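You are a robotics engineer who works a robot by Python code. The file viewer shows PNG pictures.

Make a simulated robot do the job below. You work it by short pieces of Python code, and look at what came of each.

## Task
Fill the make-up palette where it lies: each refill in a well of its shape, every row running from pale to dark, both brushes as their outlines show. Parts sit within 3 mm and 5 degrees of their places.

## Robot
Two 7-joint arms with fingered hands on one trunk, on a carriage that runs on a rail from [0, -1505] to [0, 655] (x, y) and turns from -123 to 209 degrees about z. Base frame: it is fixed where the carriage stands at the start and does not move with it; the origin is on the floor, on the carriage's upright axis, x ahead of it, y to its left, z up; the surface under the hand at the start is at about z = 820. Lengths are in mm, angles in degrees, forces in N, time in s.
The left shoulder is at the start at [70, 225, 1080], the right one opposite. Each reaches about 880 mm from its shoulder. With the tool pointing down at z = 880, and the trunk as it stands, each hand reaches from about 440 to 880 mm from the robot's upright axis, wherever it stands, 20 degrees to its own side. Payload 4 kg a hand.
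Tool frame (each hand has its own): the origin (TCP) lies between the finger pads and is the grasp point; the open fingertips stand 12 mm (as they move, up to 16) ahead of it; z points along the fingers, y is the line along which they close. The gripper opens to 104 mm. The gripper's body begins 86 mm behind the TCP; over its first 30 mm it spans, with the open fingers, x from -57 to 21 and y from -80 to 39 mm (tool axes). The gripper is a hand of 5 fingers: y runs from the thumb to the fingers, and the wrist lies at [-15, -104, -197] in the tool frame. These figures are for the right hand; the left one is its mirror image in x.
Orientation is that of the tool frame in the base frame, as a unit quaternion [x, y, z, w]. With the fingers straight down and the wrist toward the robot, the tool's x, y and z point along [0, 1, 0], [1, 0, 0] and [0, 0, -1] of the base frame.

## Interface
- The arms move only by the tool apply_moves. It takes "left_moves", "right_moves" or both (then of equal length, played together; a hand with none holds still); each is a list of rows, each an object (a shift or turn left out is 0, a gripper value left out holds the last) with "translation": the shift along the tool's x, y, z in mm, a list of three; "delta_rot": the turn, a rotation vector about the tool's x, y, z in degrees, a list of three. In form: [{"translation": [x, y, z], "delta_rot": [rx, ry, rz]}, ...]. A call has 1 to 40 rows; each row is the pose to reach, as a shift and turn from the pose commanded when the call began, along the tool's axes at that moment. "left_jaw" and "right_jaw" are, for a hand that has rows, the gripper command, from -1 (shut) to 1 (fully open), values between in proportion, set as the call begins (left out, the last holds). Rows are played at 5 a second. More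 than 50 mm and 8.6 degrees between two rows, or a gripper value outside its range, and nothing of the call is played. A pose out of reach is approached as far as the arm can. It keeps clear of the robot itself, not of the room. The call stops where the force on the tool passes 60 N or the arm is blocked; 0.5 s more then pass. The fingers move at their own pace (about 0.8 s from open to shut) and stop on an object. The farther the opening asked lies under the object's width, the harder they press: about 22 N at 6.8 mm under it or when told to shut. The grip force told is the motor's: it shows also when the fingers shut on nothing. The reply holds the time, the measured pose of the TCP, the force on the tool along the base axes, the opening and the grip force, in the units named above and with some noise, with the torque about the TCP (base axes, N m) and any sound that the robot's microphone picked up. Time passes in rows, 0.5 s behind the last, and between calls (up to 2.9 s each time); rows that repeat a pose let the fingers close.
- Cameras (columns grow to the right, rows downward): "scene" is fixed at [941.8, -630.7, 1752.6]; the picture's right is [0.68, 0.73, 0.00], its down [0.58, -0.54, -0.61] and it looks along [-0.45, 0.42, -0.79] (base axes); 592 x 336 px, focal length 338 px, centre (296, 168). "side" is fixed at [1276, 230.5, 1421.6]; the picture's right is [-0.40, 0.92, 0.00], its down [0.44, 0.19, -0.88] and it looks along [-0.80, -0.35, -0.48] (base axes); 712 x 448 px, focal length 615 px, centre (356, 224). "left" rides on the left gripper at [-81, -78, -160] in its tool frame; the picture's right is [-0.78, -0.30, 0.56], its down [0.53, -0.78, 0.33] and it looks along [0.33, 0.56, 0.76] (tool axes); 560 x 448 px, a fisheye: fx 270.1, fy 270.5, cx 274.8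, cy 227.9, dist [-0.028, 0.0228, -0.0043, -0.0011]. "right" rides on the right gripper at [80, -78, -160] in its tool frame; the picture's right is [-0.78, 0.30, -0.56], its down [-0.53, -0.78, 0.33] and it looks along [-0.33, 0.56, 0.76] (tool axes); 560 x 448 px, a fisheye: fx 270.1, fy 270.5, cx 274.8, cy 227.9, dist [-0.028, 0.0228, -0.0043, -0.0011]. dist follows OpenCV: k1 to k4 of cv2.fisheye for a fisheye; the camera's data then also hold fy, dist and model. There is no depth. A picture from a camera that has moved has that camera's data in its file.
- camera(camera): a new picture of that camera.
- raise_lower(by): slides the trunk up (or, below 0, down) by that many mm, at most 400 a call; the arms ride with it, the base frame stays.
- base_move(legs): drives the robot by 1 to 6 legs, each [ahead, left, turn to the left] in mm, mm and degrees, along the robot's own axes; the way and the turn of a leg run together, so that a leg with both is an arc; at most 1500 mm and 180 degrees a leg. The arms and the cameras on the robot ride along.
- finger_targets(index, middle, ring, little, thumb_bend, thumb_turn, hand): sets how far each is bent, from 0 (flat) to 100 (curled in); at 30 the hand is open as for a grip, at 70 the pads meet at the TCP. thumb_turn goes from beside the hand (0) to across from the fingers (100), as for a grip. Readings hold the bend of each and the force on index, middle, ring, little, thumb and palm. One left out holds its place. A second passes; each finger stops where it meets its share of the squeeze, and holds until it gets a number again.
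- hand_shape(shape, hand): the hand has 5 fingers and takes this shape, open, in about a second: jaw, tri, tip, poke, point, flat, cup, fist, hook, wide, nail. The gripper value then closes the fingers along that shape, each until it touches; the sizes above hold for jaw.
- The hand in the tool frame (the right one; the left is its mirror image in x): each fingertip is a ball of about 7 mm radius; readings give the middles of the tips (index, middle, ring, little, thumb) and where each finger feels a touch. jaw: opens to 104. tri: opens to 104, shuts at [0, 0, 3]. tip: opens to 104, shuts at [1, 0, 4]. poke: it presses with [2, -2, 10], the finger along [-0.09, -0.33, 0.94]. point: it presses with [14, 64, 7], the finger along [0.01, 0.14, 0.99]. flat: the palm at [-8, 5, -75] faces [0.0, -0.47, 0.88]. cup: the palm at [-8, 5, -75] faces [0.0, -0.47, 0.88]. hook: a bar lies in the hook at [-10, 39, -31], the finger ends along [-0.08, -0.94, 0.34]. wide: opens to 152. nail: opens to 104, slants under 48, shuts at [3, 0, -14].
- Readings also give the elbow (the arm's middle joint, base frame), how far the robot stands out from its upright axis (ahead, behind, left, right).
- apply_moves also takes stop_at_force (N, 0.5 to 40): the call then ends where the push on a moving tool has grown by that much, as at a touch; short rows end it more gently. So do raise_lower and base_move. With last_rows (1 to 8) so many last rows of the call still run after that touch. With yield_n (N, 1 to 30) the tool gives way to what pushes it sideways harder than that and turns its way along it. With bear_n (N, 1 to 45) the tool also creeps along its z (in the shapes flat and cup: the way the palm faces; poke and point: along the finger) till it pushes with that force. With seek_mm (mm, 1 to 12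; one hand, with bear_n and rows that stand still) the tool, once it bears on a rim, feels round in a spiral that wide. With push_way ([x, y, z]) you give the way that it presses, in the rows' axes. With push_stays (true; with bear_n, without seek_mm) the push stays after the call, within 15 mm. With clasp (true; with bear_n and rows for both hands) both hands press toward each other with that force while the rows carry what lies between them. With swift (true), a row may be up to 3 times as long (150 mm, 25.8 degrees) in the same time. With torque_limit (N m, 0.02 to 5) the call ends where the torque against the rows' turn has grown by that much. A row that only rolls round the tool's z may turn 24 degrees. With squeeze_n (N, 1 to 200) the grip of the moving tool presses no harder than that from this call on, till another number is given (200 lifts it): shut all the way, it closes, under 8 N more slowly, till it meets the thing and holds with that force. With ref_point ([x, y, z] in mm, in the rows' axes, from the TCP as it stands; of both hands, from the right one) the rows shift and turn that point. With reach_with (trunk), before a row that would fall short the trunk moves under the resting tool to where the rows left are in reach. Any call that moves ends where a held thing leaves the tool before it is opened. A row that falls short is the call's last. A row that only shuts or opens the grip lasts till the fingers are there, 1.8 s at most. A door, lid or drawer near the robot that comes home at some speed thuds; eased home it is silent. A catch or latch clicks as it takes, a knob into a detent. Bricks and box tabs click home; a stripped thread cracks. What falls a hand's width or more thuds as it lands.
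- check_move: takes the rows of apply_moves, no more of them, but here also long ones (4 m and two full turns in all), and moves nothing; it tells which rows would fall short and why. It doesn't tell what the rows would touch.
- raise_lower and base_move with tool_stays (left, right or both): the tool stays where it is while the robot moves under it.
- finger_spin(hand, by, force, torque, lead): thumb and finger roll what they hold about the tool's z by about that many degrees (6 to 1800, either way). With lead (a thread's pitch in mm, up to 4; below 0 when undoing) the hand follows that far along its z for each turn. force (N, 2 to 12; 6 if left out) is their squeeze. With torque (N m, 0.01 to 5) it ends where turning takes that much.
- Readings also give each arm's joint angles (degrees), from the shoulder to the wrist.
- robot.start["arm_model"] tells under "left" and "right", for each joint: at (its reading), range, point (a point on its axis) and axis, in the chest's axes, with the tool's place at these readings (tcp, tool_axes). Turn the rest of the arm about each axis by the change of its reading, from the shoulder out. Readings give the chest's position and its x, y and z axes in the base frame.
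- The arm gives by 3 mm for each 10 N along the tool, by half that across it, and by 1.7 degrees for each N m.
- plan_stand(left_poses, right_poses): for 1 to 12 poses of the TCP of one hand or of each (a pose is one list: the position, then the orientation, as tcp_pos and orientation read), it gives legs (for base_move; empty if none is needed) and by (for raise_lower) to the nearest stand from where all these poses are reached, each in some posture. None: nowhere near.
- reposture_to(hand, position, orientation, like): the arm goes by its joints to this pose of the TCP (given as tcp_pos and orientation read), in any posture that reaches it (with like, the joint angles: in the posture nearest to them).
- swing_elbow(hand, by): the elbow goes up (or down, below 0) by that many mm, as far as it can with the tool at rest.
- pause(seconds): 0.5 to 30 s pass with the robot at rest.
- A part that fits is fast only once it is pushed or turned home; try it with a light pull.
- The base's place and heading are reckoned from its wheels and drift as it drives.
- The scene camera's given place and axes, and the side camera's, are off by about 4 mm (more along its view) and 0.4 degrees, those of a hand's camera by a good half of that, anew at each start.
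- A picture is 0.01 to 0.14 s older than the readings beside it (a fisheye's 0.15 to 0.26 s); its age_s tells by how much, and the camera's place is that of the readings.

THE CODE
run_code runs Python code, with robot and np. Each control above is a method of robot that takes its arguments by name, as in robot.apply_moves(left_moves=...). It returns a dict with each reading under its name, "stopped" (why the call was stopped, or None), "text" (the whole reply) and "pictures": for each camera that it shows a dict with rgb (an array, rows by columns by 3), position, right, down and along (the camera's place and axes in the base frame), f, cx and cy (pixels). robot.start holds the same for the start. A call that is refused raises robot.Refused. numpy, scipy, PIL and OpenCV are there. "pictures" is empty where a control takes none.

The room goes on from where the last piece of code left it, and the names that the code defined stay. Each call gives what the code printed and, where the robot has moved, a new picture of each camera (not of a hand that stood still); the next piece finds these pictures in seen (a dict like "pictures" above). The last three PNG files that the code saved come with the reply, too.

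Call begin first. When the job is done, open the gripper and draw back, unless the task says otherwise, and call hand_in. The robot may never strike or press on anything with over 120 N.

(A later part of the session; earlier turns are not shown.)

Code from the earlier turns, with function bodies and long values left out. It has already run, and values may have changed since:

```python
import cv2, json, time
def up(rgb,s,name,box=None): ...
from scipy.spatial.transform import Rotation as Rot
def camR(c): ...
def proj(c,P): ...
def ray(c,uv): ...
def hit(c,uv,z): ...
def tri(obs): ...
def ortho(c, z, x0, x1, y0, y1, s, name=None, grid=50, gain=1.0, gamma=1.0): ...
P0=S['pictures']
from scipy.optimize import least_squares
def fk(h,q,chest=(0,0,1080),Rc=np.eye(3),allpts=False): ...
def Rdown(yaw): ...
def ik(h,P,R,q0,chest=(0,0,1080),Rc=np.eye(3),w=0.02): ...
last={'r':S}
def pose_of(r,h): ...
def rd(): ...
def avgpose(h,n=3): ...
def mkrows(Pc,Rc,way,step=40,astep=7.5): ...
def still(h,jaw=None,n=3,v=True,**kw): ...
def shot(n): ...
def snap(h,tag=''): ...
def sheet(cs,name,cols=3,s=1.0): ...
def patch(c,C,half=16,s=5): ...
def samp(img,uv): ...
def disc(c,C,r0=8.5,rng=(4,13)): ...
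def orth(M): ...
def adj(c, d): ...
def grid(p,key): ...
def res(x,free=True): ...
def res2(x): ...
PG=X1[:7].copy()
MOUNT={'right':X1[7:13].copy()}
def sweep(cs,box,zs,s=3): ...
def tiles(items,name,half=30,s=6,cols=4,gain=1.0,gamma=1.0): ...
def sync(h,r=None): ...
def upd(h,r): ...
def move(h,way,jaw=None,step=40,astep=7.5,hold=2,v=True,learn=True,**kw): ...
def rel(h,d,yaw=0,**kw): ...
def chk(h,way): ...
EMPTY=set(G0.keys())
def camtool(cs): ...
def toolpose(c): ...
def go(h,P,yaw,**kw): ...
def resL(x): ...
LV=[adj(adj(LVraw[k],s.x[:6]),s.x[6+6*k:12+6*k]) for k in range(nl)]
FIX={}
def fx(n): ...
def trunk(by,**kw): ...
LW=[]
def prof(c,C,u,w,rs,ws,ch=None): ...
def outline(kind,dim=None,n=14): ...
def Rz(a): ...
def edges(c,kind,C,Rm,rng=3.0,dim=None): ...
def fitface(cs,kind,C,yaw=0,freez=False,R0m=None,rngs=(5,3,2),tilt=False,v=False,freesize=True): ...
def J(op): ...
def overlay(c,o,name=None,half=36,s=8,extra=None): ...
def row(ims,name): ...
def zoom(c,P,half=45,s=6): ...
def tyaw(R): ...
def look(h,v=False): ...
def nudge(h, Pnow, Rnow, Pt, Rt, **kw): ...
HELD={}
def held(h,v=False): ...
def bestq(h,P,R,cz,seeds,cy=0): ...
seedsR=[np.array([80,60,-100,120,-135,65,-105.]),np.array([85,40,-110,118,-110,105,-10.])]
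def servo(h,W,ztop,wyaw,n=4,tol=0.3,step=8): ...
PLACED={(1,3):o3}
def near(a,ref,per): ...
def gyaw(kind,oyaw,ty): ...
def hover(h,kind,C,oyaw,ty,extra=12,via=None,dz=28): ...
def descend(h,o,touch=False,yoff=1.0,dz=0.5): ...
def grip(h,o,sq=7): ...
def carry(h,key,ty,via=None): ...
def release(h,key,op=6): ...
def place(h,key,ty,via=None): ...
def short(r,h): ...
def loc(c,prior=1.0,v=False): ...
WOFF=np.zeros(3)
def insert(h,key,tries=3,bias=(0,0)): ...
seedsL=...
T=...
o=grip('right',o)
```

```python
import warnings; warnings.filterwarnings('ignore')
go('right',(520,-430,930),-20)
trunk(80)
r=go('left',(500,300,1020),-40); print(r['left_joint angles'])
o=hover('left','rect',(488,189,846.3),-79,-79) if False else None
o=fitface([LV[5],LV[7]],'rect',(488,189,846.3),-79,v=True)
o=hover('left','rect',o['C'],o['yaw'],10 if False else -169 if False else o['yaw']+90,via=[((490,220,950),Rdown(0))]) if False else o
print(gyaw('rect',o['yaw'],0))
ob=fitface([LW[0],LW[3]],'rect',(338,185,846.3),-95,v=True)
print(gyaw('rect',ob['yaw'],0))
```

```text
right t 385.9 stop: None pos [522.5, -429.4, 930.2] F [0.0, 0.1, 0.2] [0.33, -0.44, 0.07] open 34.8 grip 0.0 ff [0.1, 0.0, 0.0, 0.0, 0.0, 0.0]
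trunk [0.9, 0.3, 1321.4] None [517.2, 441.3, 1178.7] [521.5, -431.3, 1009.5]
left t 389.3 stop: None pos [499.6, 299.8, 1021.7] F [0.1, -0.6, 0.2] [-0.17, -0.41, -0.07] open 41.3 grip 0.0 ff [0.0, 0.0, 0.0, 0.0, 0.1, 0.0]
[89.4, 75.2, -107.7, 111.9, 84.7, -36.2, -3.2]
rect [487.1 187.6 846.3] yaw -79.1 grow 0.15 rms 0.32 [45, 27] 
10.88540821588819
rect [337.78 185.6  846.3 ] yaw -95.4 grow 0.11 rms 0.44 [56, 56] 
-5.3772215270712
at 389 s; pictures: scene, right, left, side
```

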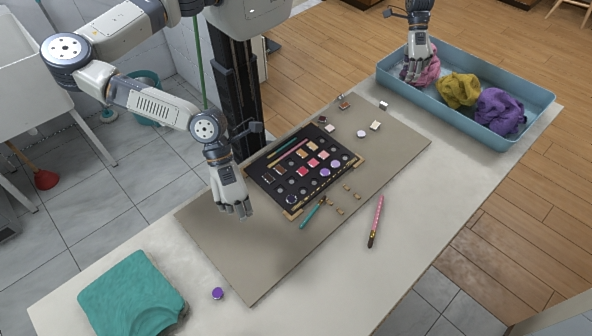

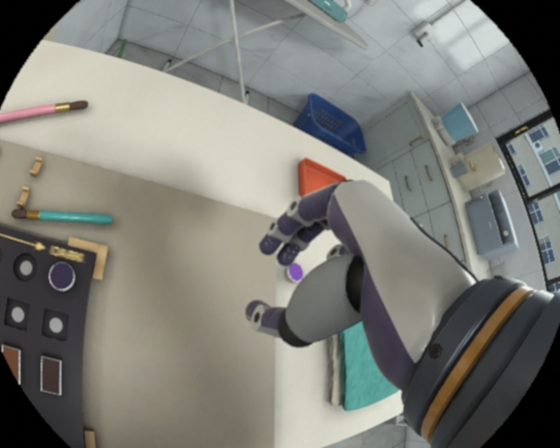

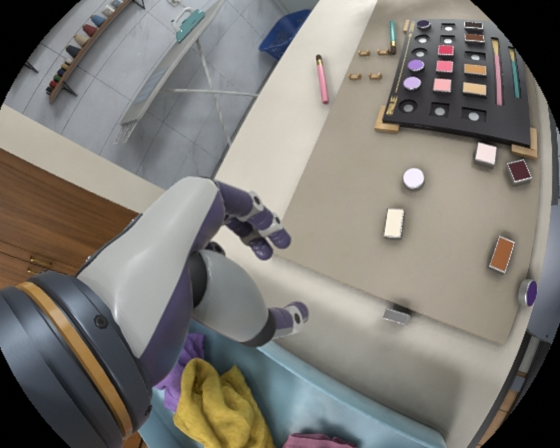

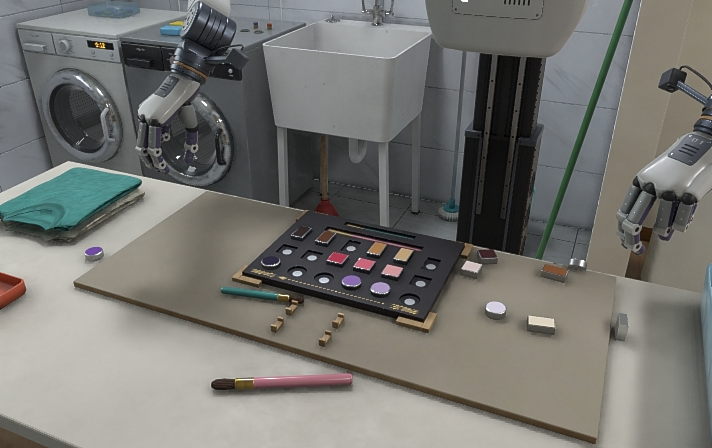

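```python
def edges(c,kind,C,Rm,rng=3.0,dim=None):
    img=np.asarray(c['rgb']).astype(np.float32); Pl,Nl=outline(kind,dim)
    Pw=C+Pl@Rm.T; Nw=Nl@Rm.T
    col=np.median(samp(img,proj(c,C+0.5*Pl@Rm.T)),0)
    rs=np.arange(-rng-1.5,rng+1.5,0.1); v=samp(img,proj(c,Pw[:,None]+rs[None,:,None]*Nw[:,None]))
    L=v.mean(-1,keepdims=True); cl=col.mean(); ch=(v-L); cc=col-cl; nc=np.linalg.norm(cc)
    f=(ch@cc)/nc**2 if (nc>18 or (nc>8 and cl>100)) else None
    out=[]
    for i in range(len(Pw)):
        if f is not None:
            g=cv2.GaussianBlur(f[i][None],(0,0),2)[0]; ins=g[:8].mean(); o=g[-15:].mean()
            if ins<0.65 or ins-o<0.35: continue
            d=-np.gradient(cv2.GaussianBlur(g[None],(0,0),3 if nc>25 else 5)[0])
        else:
            g=cv2.GaussianBlur(L[i,:,0][None],(0,0),3)[0]
            if abs(g[:8].mean()-cl)>0.2*cl+8: continue
            d=np.gradient(g)*(1 if cl<100 else -1)
            if d.max()<0.6: continue
        k=15+np.argmax(d[15:-15])
        if k in (15,len(d)-16): continue
        out.append((i,proj(c,Pw[i]+rs[k]*Nw[i])))
    return out,col
o=hover('left','rect',(487.1,187.6,846.3),-79.1,11,via=[((490,220,950),Rdown(0))])
o=descend('left',o,touch=True,yoff=0.3,dz=0.0)
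print(o['C'],o['P'])
o=grip('left',o)
```

```text
rect [487.3  187.58 846.3 ] yaw -78.9 grow 0.01 rms 0.29 [55] 
 hover [488.02 186.56 874.26] tyaw 10.7 discs (2, 0) [63.5, 46.5, -105.0, 112.0, 18.1, -69.0, 101.0]
left t 397.5 stop: stopped in row 11 (left hand): the force on the tool changed by as muc pos [486.0, 187.1, 843.2] F [-0.3, 0.1, 0.5] None open 35.6 grip 0.1 ff [0.6, 0.0, 0.0, 0.1, 0.0, 0.0]
 touch at [486.29 187.6  844.39] [486.0, 187.1, 843.2]
 around [-1.02 -0.3  -0.37] dyaw -0.1 discs (1, 0) rms 0.17
 around [-0.31  0.66  0.25] dyaw -0.1 discs (1, 0) rms 0.18
[486.95 187.02 846.79] [486.25 187.2  847.04]
 grip 20.6 [3.2, 3.1, 0.1, 0.1, 6.3, 0.0] [0.4, -0.8, 0.9]
 held [482.97 186.07 894.03] yaw -81.0 inh [-0.4  -2.98  0.21] dyaw -92.2 grow -0.02 rms 0.42 [53] discs (2, 0)
 lifted 20.6 [3.2, 3.2, 0.1, 0.1, 6.3, 0.0]
at 404 s; pictures: scene, left, side, pick.png
```

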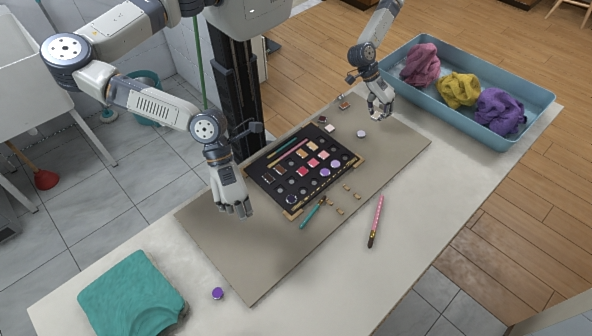

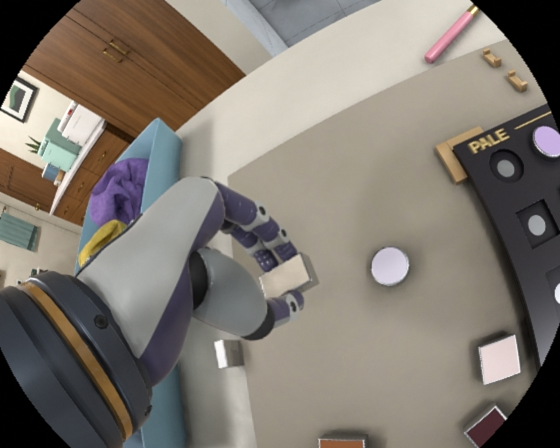

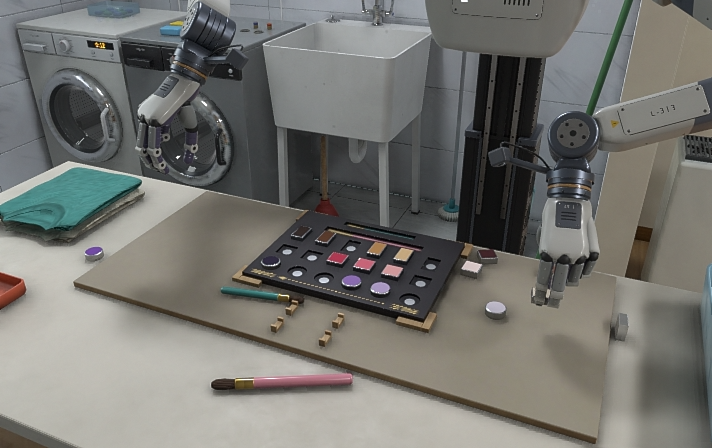

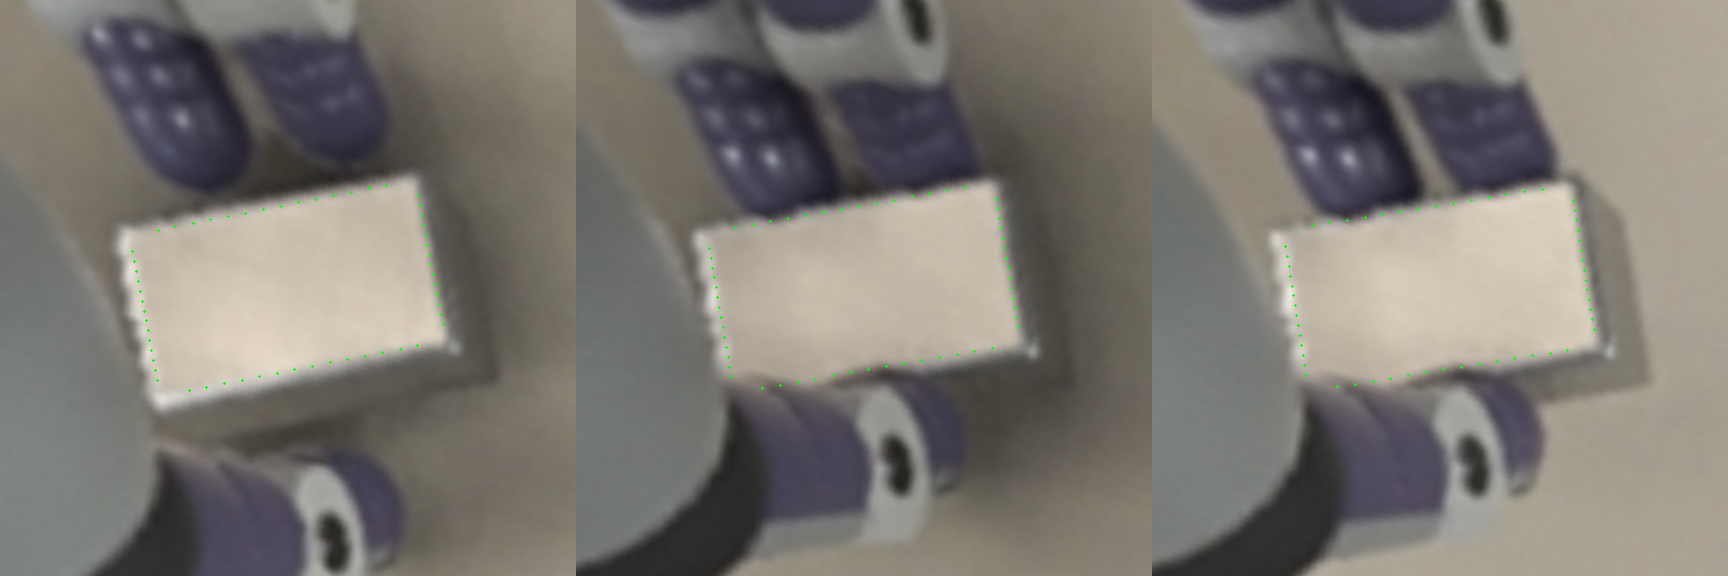

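```python
HELD['left']['inh'][2]+=0.45
place('left',(2,0),-90,via=[((450,80,900),Rdown(-40))])
```

```text
over (2, 0) [92.9, 12.3, -143.2, 100.4, 48.4, -1.0, 33.4] 20.6
  servo err [ 2.04  0.61 -9.96] dyaw -0.0 discs (0, 0) rms 0.35 inh [-0.54 -3.01  0.66]
  servo err [ 0.1   1.11 -0.02] dyaw 0.8 discs (1, 0) rms 0.33 inh [-0.41 -2.87  0.66]
  servo err [-1.17 -0.73 -1.63] dyaw 0.1 discs (1, 0) rms 0.31 inh [-0.46 -2.84  0.66]
  servo err [-0.3  -1.02  1.18] dyaw 0.2 discs (0, 0) rms 0.33 inh [-0.42 -2.88  0.66]
  servo err [ 1.32  0.67 -0.9 ] dyaw 0.3 discs (1, 0) rms 0.30 inh [-0.4  -2.9   0.66]
  servo err [-0.34  0.3   1.4 ] dyaw -0.5 discs (0, 0) rms 0.35 inh [-0.43 -2.82  0.66]
left t 413.7 stop: stopped in row 7 (left hand): the force on the tool changed by as much pos [407.5, -14.4, 862.7] F [0.4, 0.3, 0.9] None open 19.1 grip 6.8 ff [3.1, 3.1, 0.1, 0.0, 6.1, 0.0]
 held [405.71 -11.22 862.42] yaw -179.7 inh [-0.1  -3.19  0.66] dyaw -91.0 grow 0.38 rms 0.36 [53] discs (1, 0)
 not in; err [ 0.01 -0.64 18.93] [405.87 -14.4  863.08] [0.4, 0.3, 0.9] [3.1, 3.1, 0.1, 0.0, 6.1, 0.0]
  servo err [-0.11  0.06 -2.18] dyaw 0.3 discs (1, 0) rms 0.34 inh [-0.23 -3.1   0.66]
  servo err [0.52 0.57 0.35] dyaw -0.3 discs (1, 0) rms 0.32 inh [-0.18 -3.17  0.66]
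  servo err [-0.94 -0.25  0.13] dyaw 0.4 discs (1, 0) rms 0.34 inh [-0.18 -3.12  0.66]
  servo err [-0.81 -0.1   0.47] dyaw -0.0 discs (1, 0) rms 0.31 inh [-0.15 -3.16  0.66]
  servo err [ 1.25 -0.13  1.56] dyaw -0.2 discs (0, 0) rms 0.33 inh [-0.15 -3.09  0.66]
  servo err [-0.27  0.39 -1.85] dyaw 0.2 discs (1, 0) rms 0.33 inh [-0.18 -3.22  0.66]
left t 420.1 stop: stopped in row 8 (left hand): the force on the tool changed by as much pos [406.2, -12.7, 862.7] F [0.5, 0.0, -0.5] None open 19.4 grip 7.0 ff [3.7, 3.0, 0.0, 0.1, 6.6, 0.0]
 held [405.55 -10.72 862.22] yaw -178.4 inh [-0.51 -3.12  0.66] dyaw -90.2 grow 0.31 rms 0.29 [52] discs (1, 0)
 not in; err [-0.14 -0.14 18.74] [406.15 -13.82 862.87] [0.5, 0.0, -0.5] [3.7, 3.0, 0.0, 0.1, 6.6, 0.0]
  servo err [-1.14 -2.07 -0.  ] dyaw 0.1 discs (0, 0) rms 0.29 inh [-0.18 -2.93  0.66]
  servo err [ 0.79  2.01 -1.21] dyaw -0.4 discs (2, 0) rms 0.31 inh [-0.2  -2.93  0.66]
  servo err [0.58 0.92 0.39] dyaw 0.6 discs (0, 0) rms 0.28 inh [-0.22 -2.84  0.66]
  servo err [-0.68  0.02 -0.78] dyaw 0.1 discs (1, 0) rms 0.28 inh [-0.22 -2.89  0.66]
  servo err [ 0.44 -0.41  0.2 ] dyaw 0.2 discs (1, 0) rms 0.29 inh [-0.19 -2.87  0.66]
  servo err [-0.83 -0.04 -0.64] dyaw -0.5 discs (1, 0) rms 0.31 inh [-0.19 -2.97  0.66]
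left t 427.4 stop: stopped in row 11 (left hand): the force on the tool changed by as muc pos [406.4, -13.3, 859.9] F [0.5, 0.4, 1.3] None open 19.2 grip 7.0 ff [3.8, 2.5, 0.0, 0.0, 6.5, 0.1]
 held [406.22  -8.53 858.98] yaw -179.4 inh [-0.41 -3.28  0.66] dyaw -91.4 grow 0.28 rms 0.36 [54] discs (0, 0)
 released 26.6 [0.3, 0.0, 0.1, 0.0, 0.1, 0.1] [-0.3, 0.0, 0.1]
 seat (2, 0) off [0.03 0.87] yaw 0.5 rms 0.24 [56, 44]
at 432 s; pictures: scene, left, side, place.png
```

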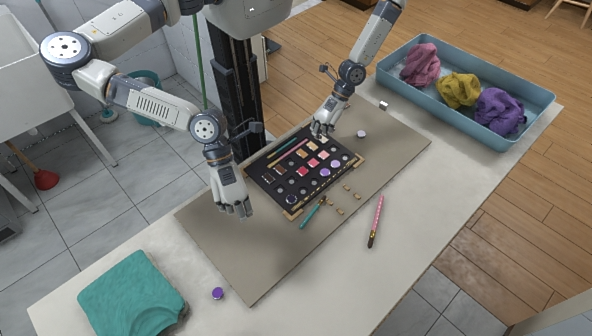

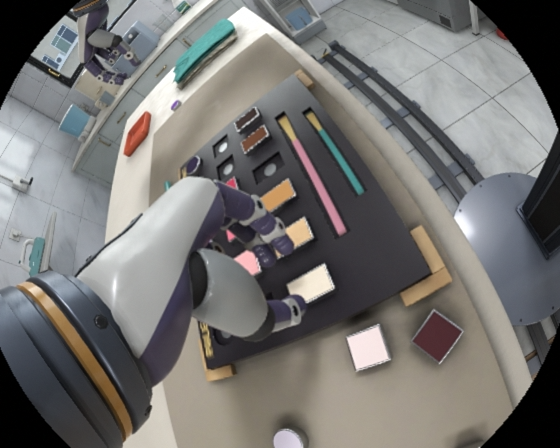

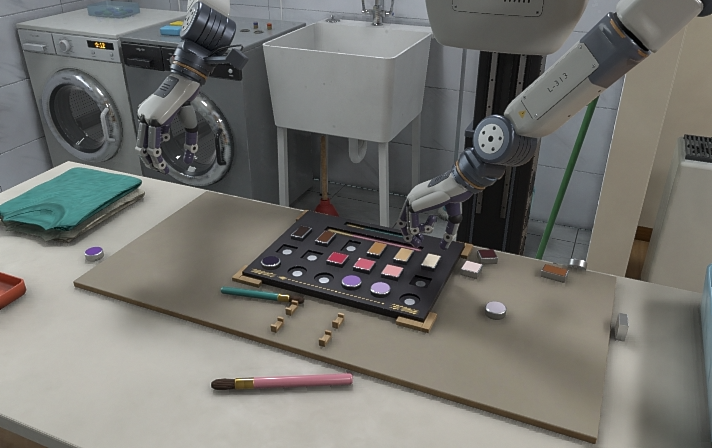

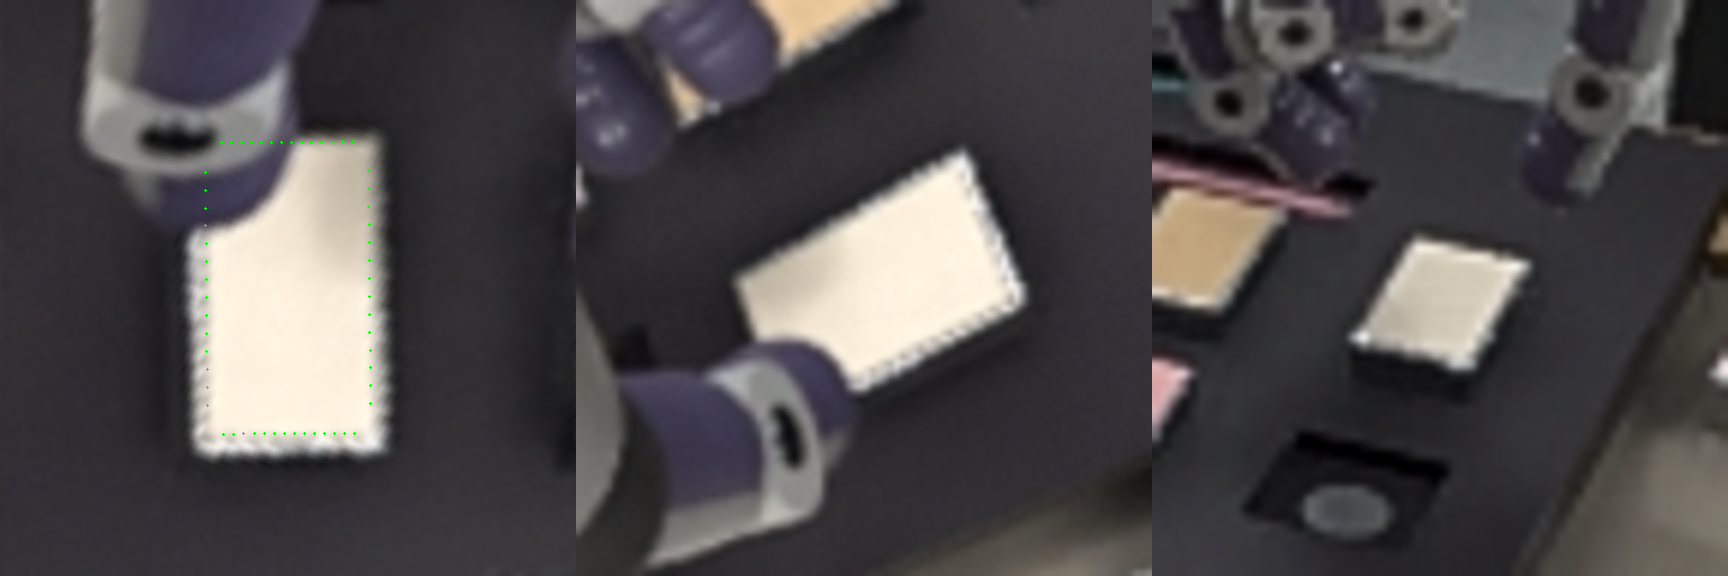

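```python
PLACED[(2,0)]['C'][1]-=0.5
o=hover('left','rect',ob['C'],ob['yaw'],-5,via=[((420,80,900),Rdown(-40))])
o=descend('left',o,yoff=-1.0,dz=0.1)
o=grip('left',o)
place('left',(2,3),-90,via=[((400,80,900),Rdown(-40))])
```

```text
rect [336.19 185.99 846.3 ] yaw -95.9 grow 0.04 rms 0.30 [52] 
 hover [337.46 184.16 875.19] tyaw -5.7 discs (2, 0) [49.0, 58.8, -107.8, 132.6, -3.8, -69.8, 95.8]
 around [-0.43 -1.97 -1.17] dyaw 0.3 discs (1, 0) rms 0.12
 around [ 0.86 -0.8   0.29] dyaw 0.3 discs (1, 0) rms 0.12
 grip 19.6 [3.4, 3.0, 0.0, 0.0, 6.4, 0.0] [1.0, -0.8, 0.7]
 held [335.63 185.89 894.29] yaw -95.8 inh [ 1.15 -1.51  0.32] dyaw -90.1 grow 0.12 rms 0.31 [53] discs (3, 1)
 lifted 19.6 [3.3, 3.0, 0.0, 0.1, 6.5, 0.1]
 over (2, 3) [78.0, 0.3, -121.8, 84.0, 79.1, -20.7, 0.6] 19.8
  servo err [ 0.14  2.97 -9.83] dyaw 1.5 discs (0, 3) rms 0.25 inh [ 1.47 -1.6   0.32]
  servo err [-0.05 -1.01 -1.22] dyaw -1.2 discs (0, 3) rms 0.28 inh [ 1.01 -1.83  0.32]
  servo err [-0.3   0.88  1.29] dyaw 0.6 discs (0, 2) rms 0.24 inh [ 1.15 -1.94  0.32]
  servo err [ 0.14 -0.46 -1.06] dyaw 0.0 discs (0, 4) rms 0.33 inh [ 1.2  -1.87  0.32]
  servo err [ 0.35 -1.22  0.46] dyaw 0.2 discs (0, 3) rms 0.25 inh [ 1.16 -1.89  0.32]
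  servo err [-0.02  0.36 -0.29] dyaw -0.1 discs (0, 3) rms 0.25 inh [ 1.23 -1.92  0.32]
left t 453.2 stop: stopped in row 10 (left hand): the force on the tool changed by as muc pos [405.0, -160.9, 859.0] F [-0.4, 0.2, 1.0] None open 18.7 grip 6.6 ff [3.0, 3.2, 0.0, 0.0, 6.7, 0.1]
 held [ 406.42 -160.81  859.14] yaw 179.9 inh [ 1.26 -1.92  0.32] dyaw 269.1 grow 0.22 rms 0.32 [51] discs (0, 2)
 released 27.8 [0.3, 0.0, 0.0, 0.0, 0.3, 0.0] [0.6, 0.4, 0.9]
 seat (2, 3) off [ 0.   -0.12] yaw -0.2 rms 0.16 [56, 45]
at 457 s; pictures: scene, left, side, pick.png, place.png
```

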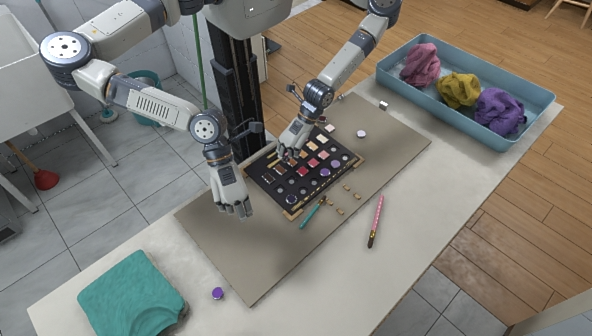

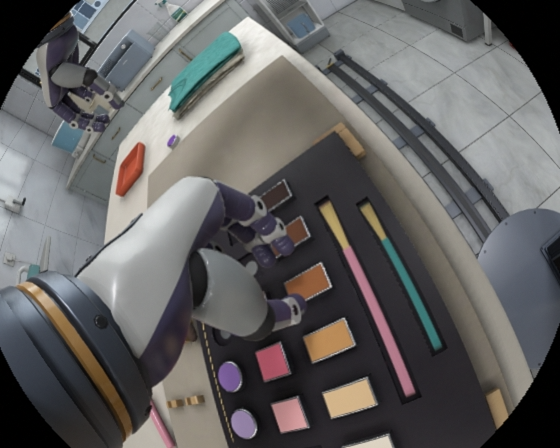

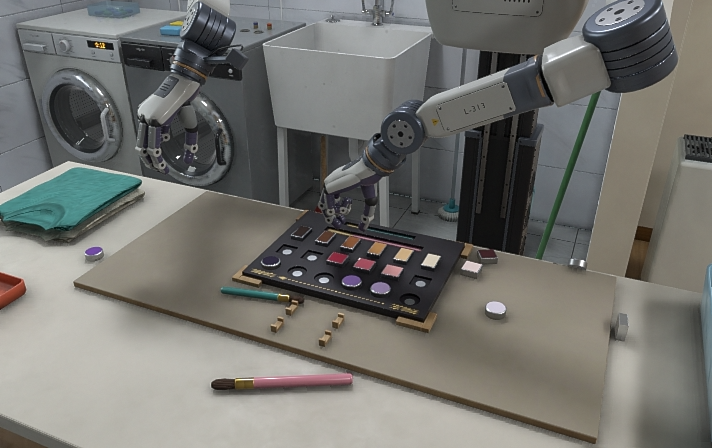

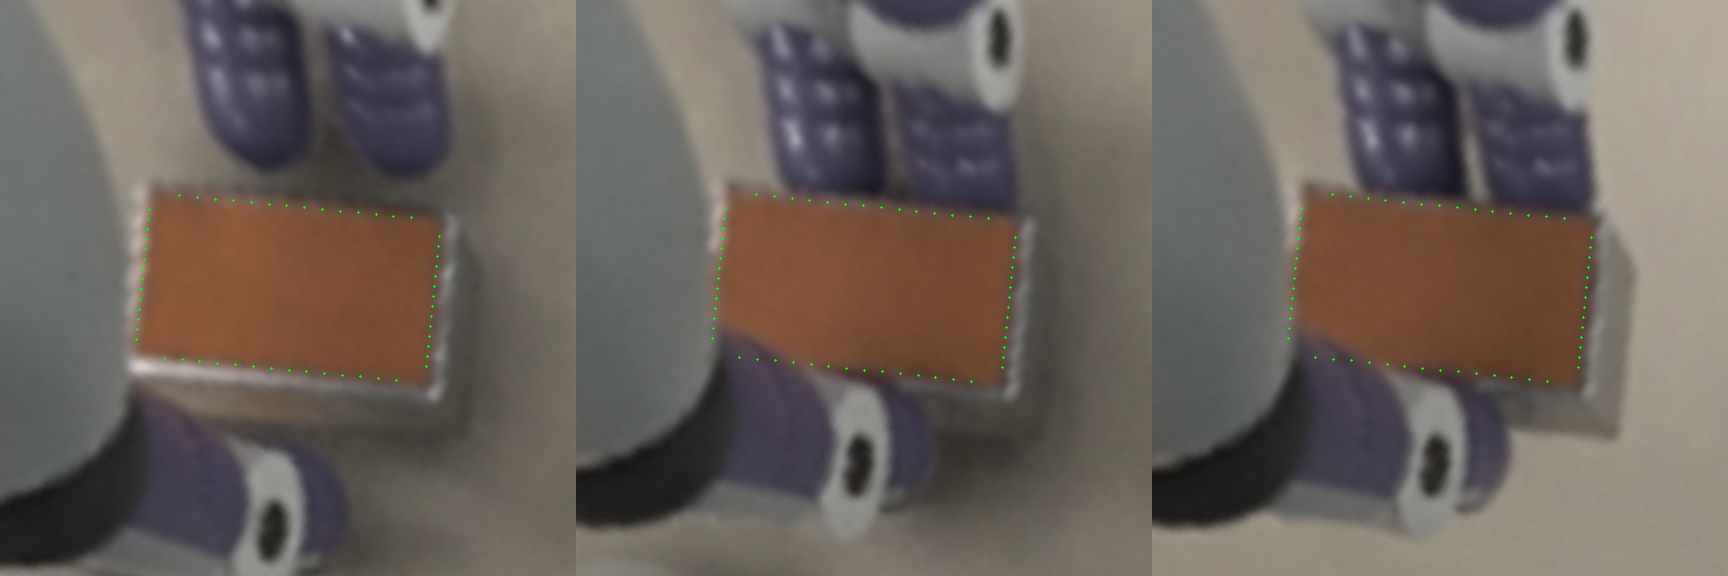

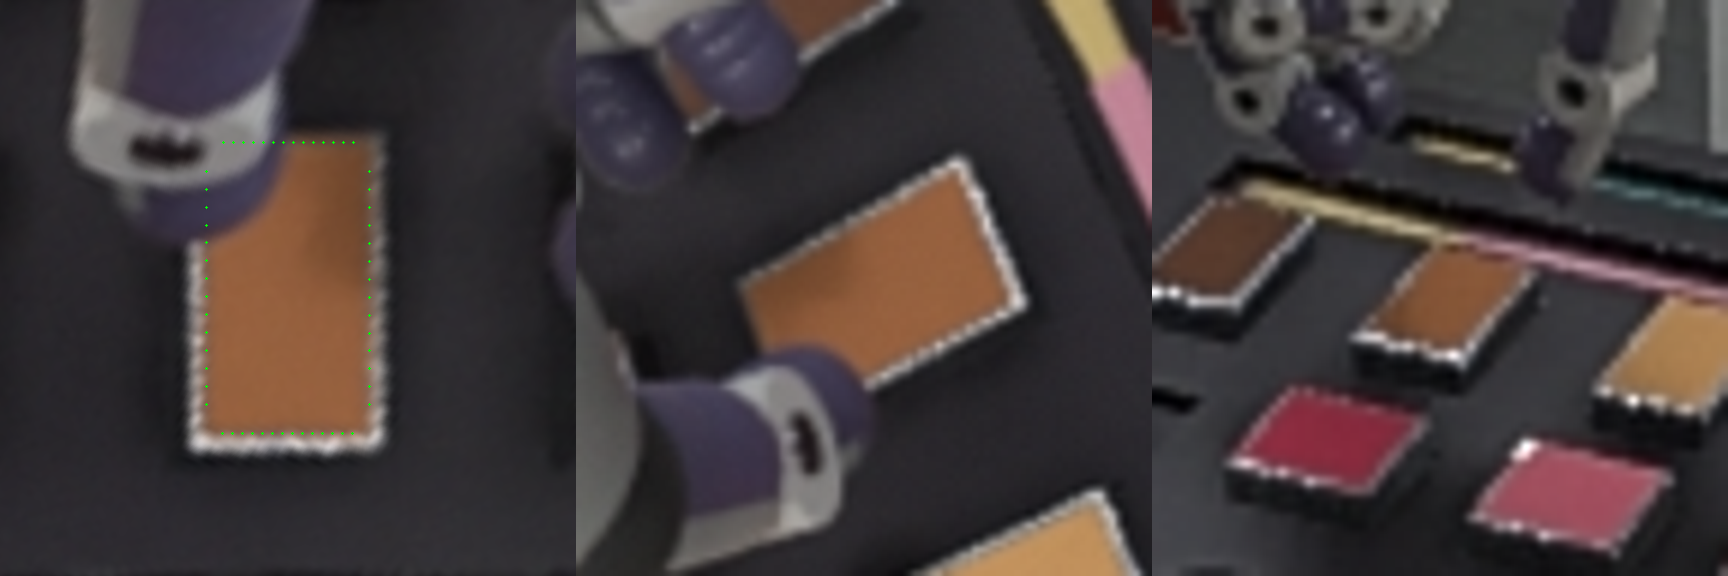

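```python
sync('right'); go('right',(500,-560,1010),-30)
o=fitface([LV[7],LV[4]],'square',(330,70,846.3),26,v=True)
o=hover('left','square',o['C'],o['yaw'],-64,extra=8,via=[((380,-20,900),Rdown(-75))])
Rt=Rdown(gyaw('square',o['yaw'],-64)); 
tips=[o['C']+Rt@np.array(t) for t in [(-9,25.5,0),(9,25.5,0),(0,-26.5,0)]]
pts=[t+8*np.array([np.cos(a),np.sin(a),0]) for t in tips for a in np.linspace(0,6.28,16)]
overlay(o['c'],o,'a.png',half=70,s=6,extra=pts)
```

```text
right t 458.6 stop: None pos [498.8, -558.4, 1010.9] F [0.3, -0.3, -0.1] [0.11, -0.36, -0.31] open 34.8 grip 0.1 ff [0.0, 0.0, 0.1, 0.0, 0.1, 0.0]
square [329.44  69.08 846.3 ] yaw 28.5 grow -0.17 rms 0.21 [56, 56] 
square [329.66  72.89 846.3 ] yaw 28.4 grow -0.09 rms 0.18 [50] 
 hover [328.42  70.6  875.07] tyaw -61.4 discs (0, 0) [56.8, 48.1, -108.2, 124.7, 19.8, -39.8, 42.0]
at 462 s; pictures: scene, right, left, side, a.png
```

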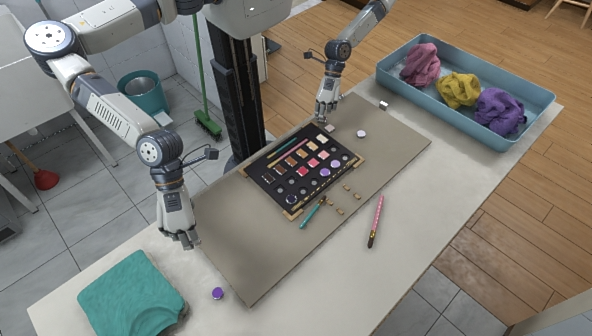

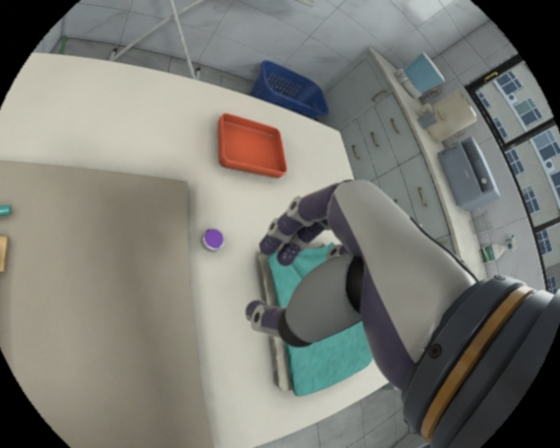

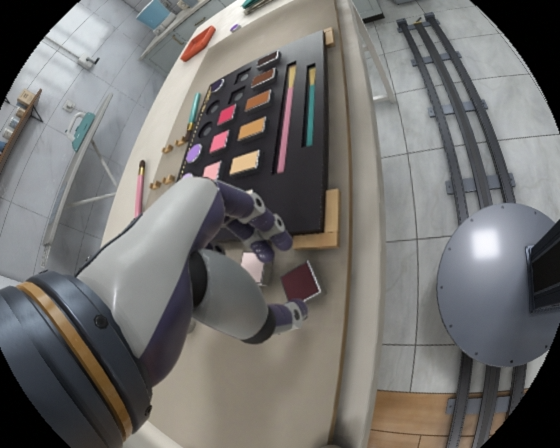

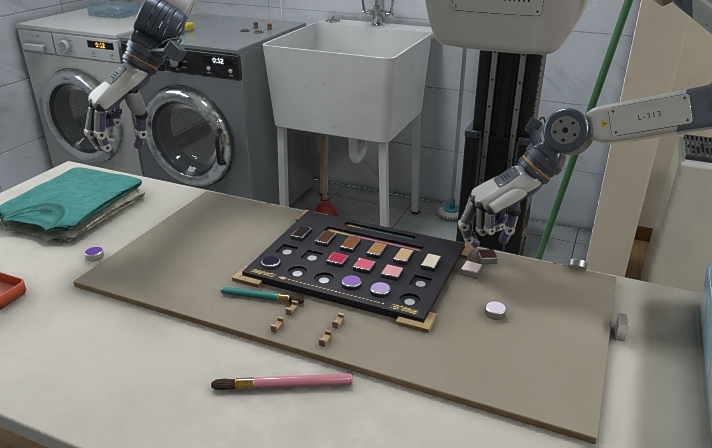

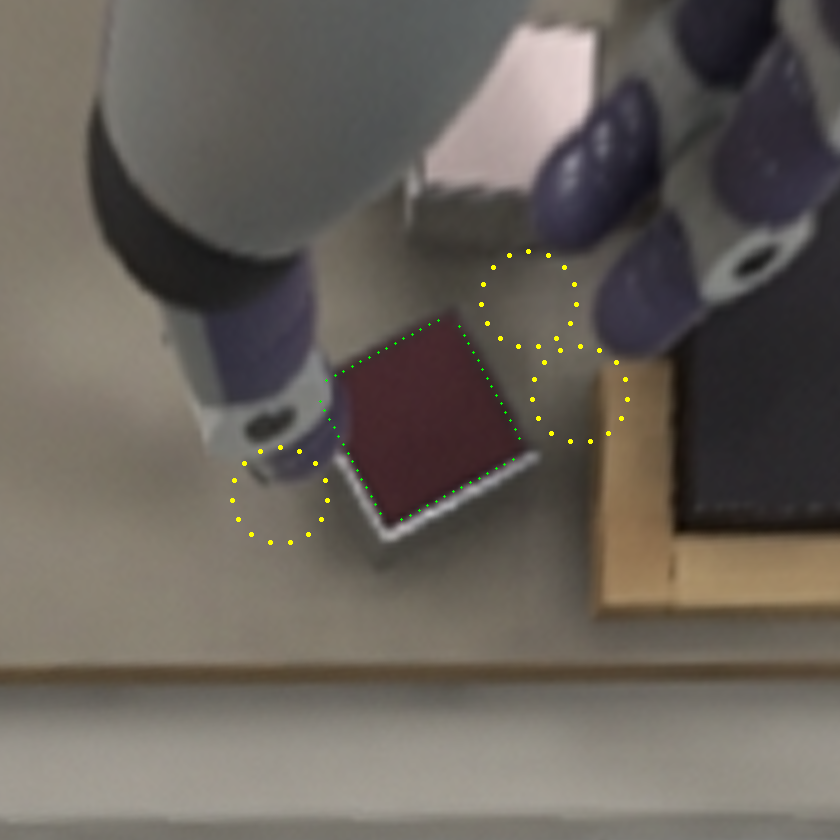

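```python
s_=fx('side')
for key in EMPTY:
    d=disc(s_,grid(PG,key)); print(key,d and (d['C']-grid(PG,key),round(d['rms'],2)))
fitface([s_],'square',(329.4,69,846.3),28,v=True); fitface([adj(P0['side'],FIX['side'])],'square',(329.4,69,846.3),28,v=True)
for i in range(2):
    c,P,R=look('left',True); print(P,c['tcp'],c['Rt'].T@(c['position']-c['tcp']),np.degrees(Rot.from_matrix(R@c['Rt'].T).as_rotvec()),c['age_s']); o2=fitface([c],'square',o['C'],o['yaw'],v=True)
    rel('left',(0,0,3 if i==0 else -3),v=False,hold=3)
ortho(c,848.5,280,560,-300,120,3,'a.png',gain=1.3)
```

```text
(0, 4) (array([ 0.03, -0.01,  0.  ]), np.float64(0.16))
(0, 0) (array([0.15, 0.08, 0.  ]), np.float64(0.14))
(1, 5) (array([-0.16,  0.13,  0.  ]), np.float64(0.25))
(0, 3) (array([0.01, 0.05, 0.  ]), np.float64(0.16))
(1, 4) (array([-0.08,  0.07,  0.  ]), np.float64(0.24))
(1, 0) (array([0.02, 0.07, 0.  ]), np.float64(0.21))
square [329.05  69.61 846.3 ] yaw 26.8 grow 0.54 rms 0.65 [52] 
square [328.59  68.9  846.3 ] yaw 25.5 grow -0.12 rms 0.43 [49] 
[328.42  70.6  875.07] [328.8  70.5 875.6] [ -79.42  -78.52 -159.53] [ 0.08  0.02 -0.06] 0.232
square [329.7   72.85 846.3 ] yaw 28.4 grow -0.07 rms 0.24 [50] 
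[327.31  68.73 876.53] [328.   68.6 876.6] [ -79.73  -78.58 -160.03] [ 0.09  0.03 -0.01] 0.231
square [328.71  71.49 846.3 ] yaw 28.9 grow -0.13 rms 0.16 [49]
at 464 s; pictures: scene, side, a.png
```

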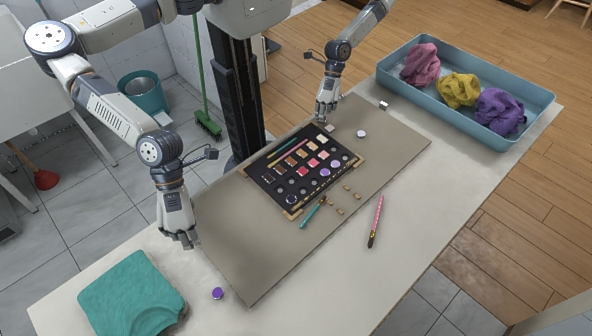

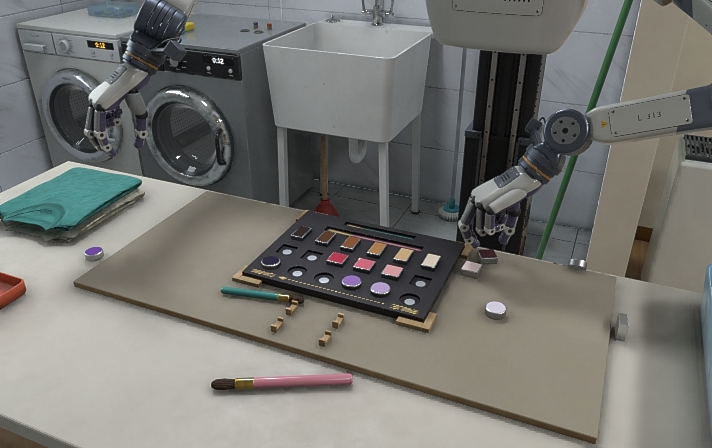

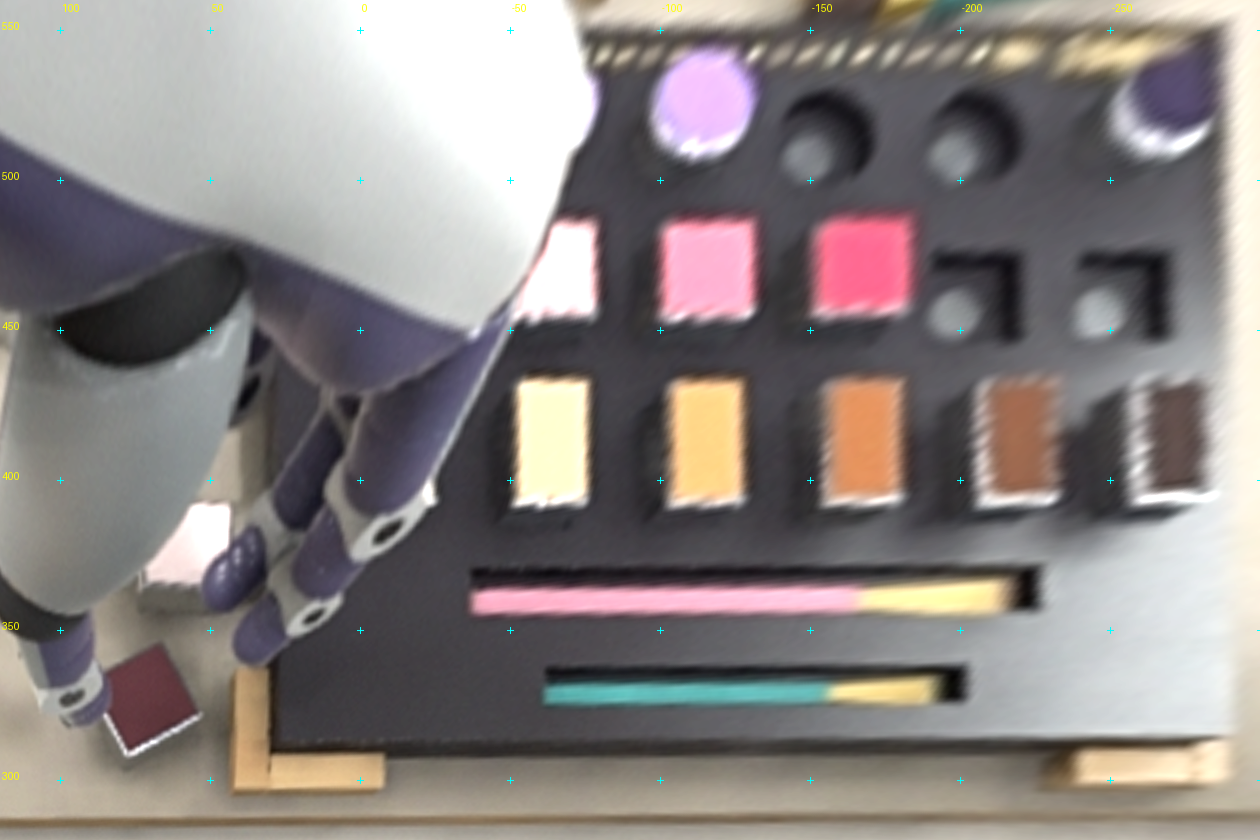

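```python
def loc(c,prior=1.0,v=False):
    c=adj(c,MOUNT[c['h']]); c['position']=c['position']+WOFF; Pw=[];U=[];Wt=[]
    if c['h']=='left': prior*=2
    for key in EMPTY:
        d=disc(c,grid(PG,key))
        if d and d['rms']<0.4 and abs(d['r']-8.35)<0.3: Pw.append(grid(PG,key));U.append(d['uv']);Wt.append(0.08)
    nd=len(Pw)
    if nd<7:
        for key,p in PLACED.items():
            uv=proj(c,p['C']); dd=p['C']-c['position']
            if not(25<uv[0]<535 and 25<uv[1]<423) or np.hypot(uv[0]-275,uv[1]-228)>275 or np.hypot(*dd[:2])>1.25*abs(dd[2]): continue
            try: o=fitface([c],p['kind'],p['C'],p['yaw'],rngs=(5,3,2))
            except Exception as e: continue
            if o['n'][0]>=50 and o['rms']<0.5 and abs(o['grow']-p['grow'])<0.6: Pw.append(p['C']);U.append(proj(c,o['C']));Wt.append(0.3)
    c['n']=(nd,len(Pw)-nd)
    if len(Pw)<1: return c
    Pw=np.array(Pw);U=np.array(U);Wt=np.array(Wt)[:,None]
    s=least_squares(lambda x:np.r_[((proj(adj(c,x),Pw)-U)/Wt).ravel(),x/np.array([.7,.7,.7,.07,.07,.07])/prior],np.zeros(6),loss='soft_l1')
    c2=adj(c,s.x); c2['rms']=np.sqrt(np.mean(s.fun[:-6]**2)); c2['dx']=s.x
    if v: print('loc',c['n'],s.x,c2['rms'])
    return c2
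o=hover('left','square',(329.4,69.3,846.3),28.4,28,extra=9,via=[((345,70,895),Rdown(-15))])
Rt=Rdown(gyaw('square',o['yaw'],28)); 
tips=[o['C']+Rt@np.array(t) for t in [(-9,26,0),(9,26,0),(0,-27,0)]]
pts=[t+8*np.array([np.cos(a),np.sin(a),0]) for t in tips for a in np.linspace(0,6.28,16)]
overlay(o['c'],o,'a.png',half=70,s=6,extra=pts)
```

```text
square [329.71  68.95 846.3 ] yaw 28.1 grow -0.30 rms 0.17 [56] 
 hover [328.46  69.39 873.01] tyaw 28.0 discs (3, 5) [19.3, 24.2, -77.4, 121.6, -12.6, -111.2, 99.8]
at 468 s; pictures: scene, left, side, a.png
```

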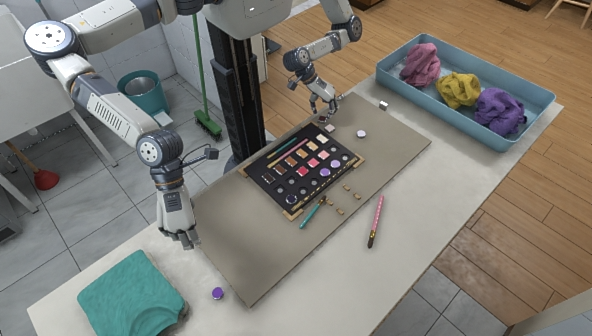

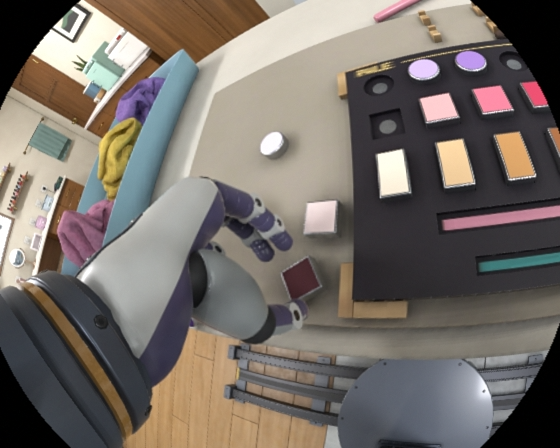

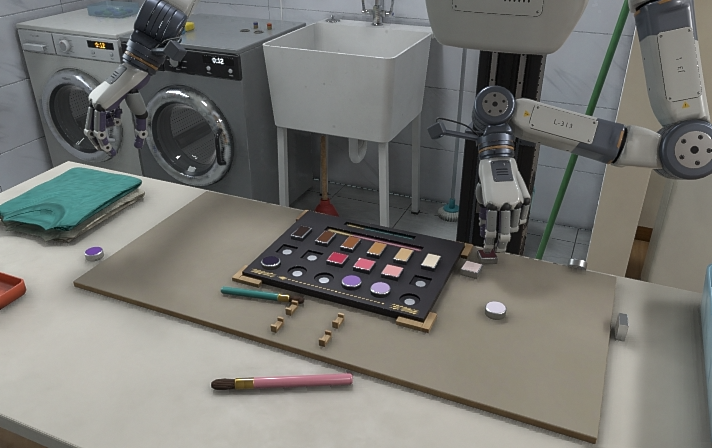

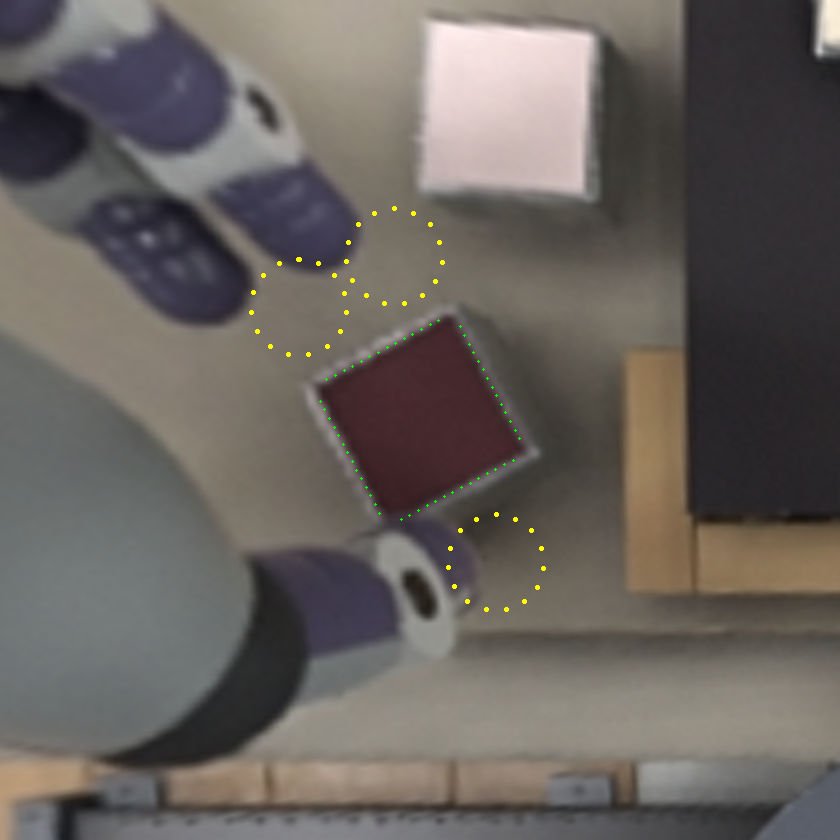

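```python
print(last['r']['left_elbow'])
o=descend('left',o,yoff=-0.5,dz=0.1)
o=grip('left',o)
print(chk('left',[((380,50,900),Rdown(-20)),((430,-80,900),Rdown(-70)),((462,-260,900),Rdown(-90)),((462,-260,857),Rdown(-90))]))
```

```text
[177.5, 346.2, 1026.9]
 around [-1.49 -1.18 -1.23] dyaw 0.3 discs (2, 4) rms 0.12
 around [ 0.52 -0.74  0.42] dyaw 0.5 discs (2, 5) rms 0.18
 grip 23.9 [4.3, 2.8, 0.0, 0.1, 7.0, 0.0] [0.0, -0.2, 0.0]
 held [328.11  66.94 893.58] yaw 26.3 inh [ 0.51 -2.39  0.33] dyaw -1.7 grow 0.01 rms 0.35 [54] discs (3, 6)
 lifted 23.6 [4.4, 2.8, 0.0, 0.0, 7.1, 0.1]
every row is in reach
at 476 s; pictures: scene, left, side, pick.png
```

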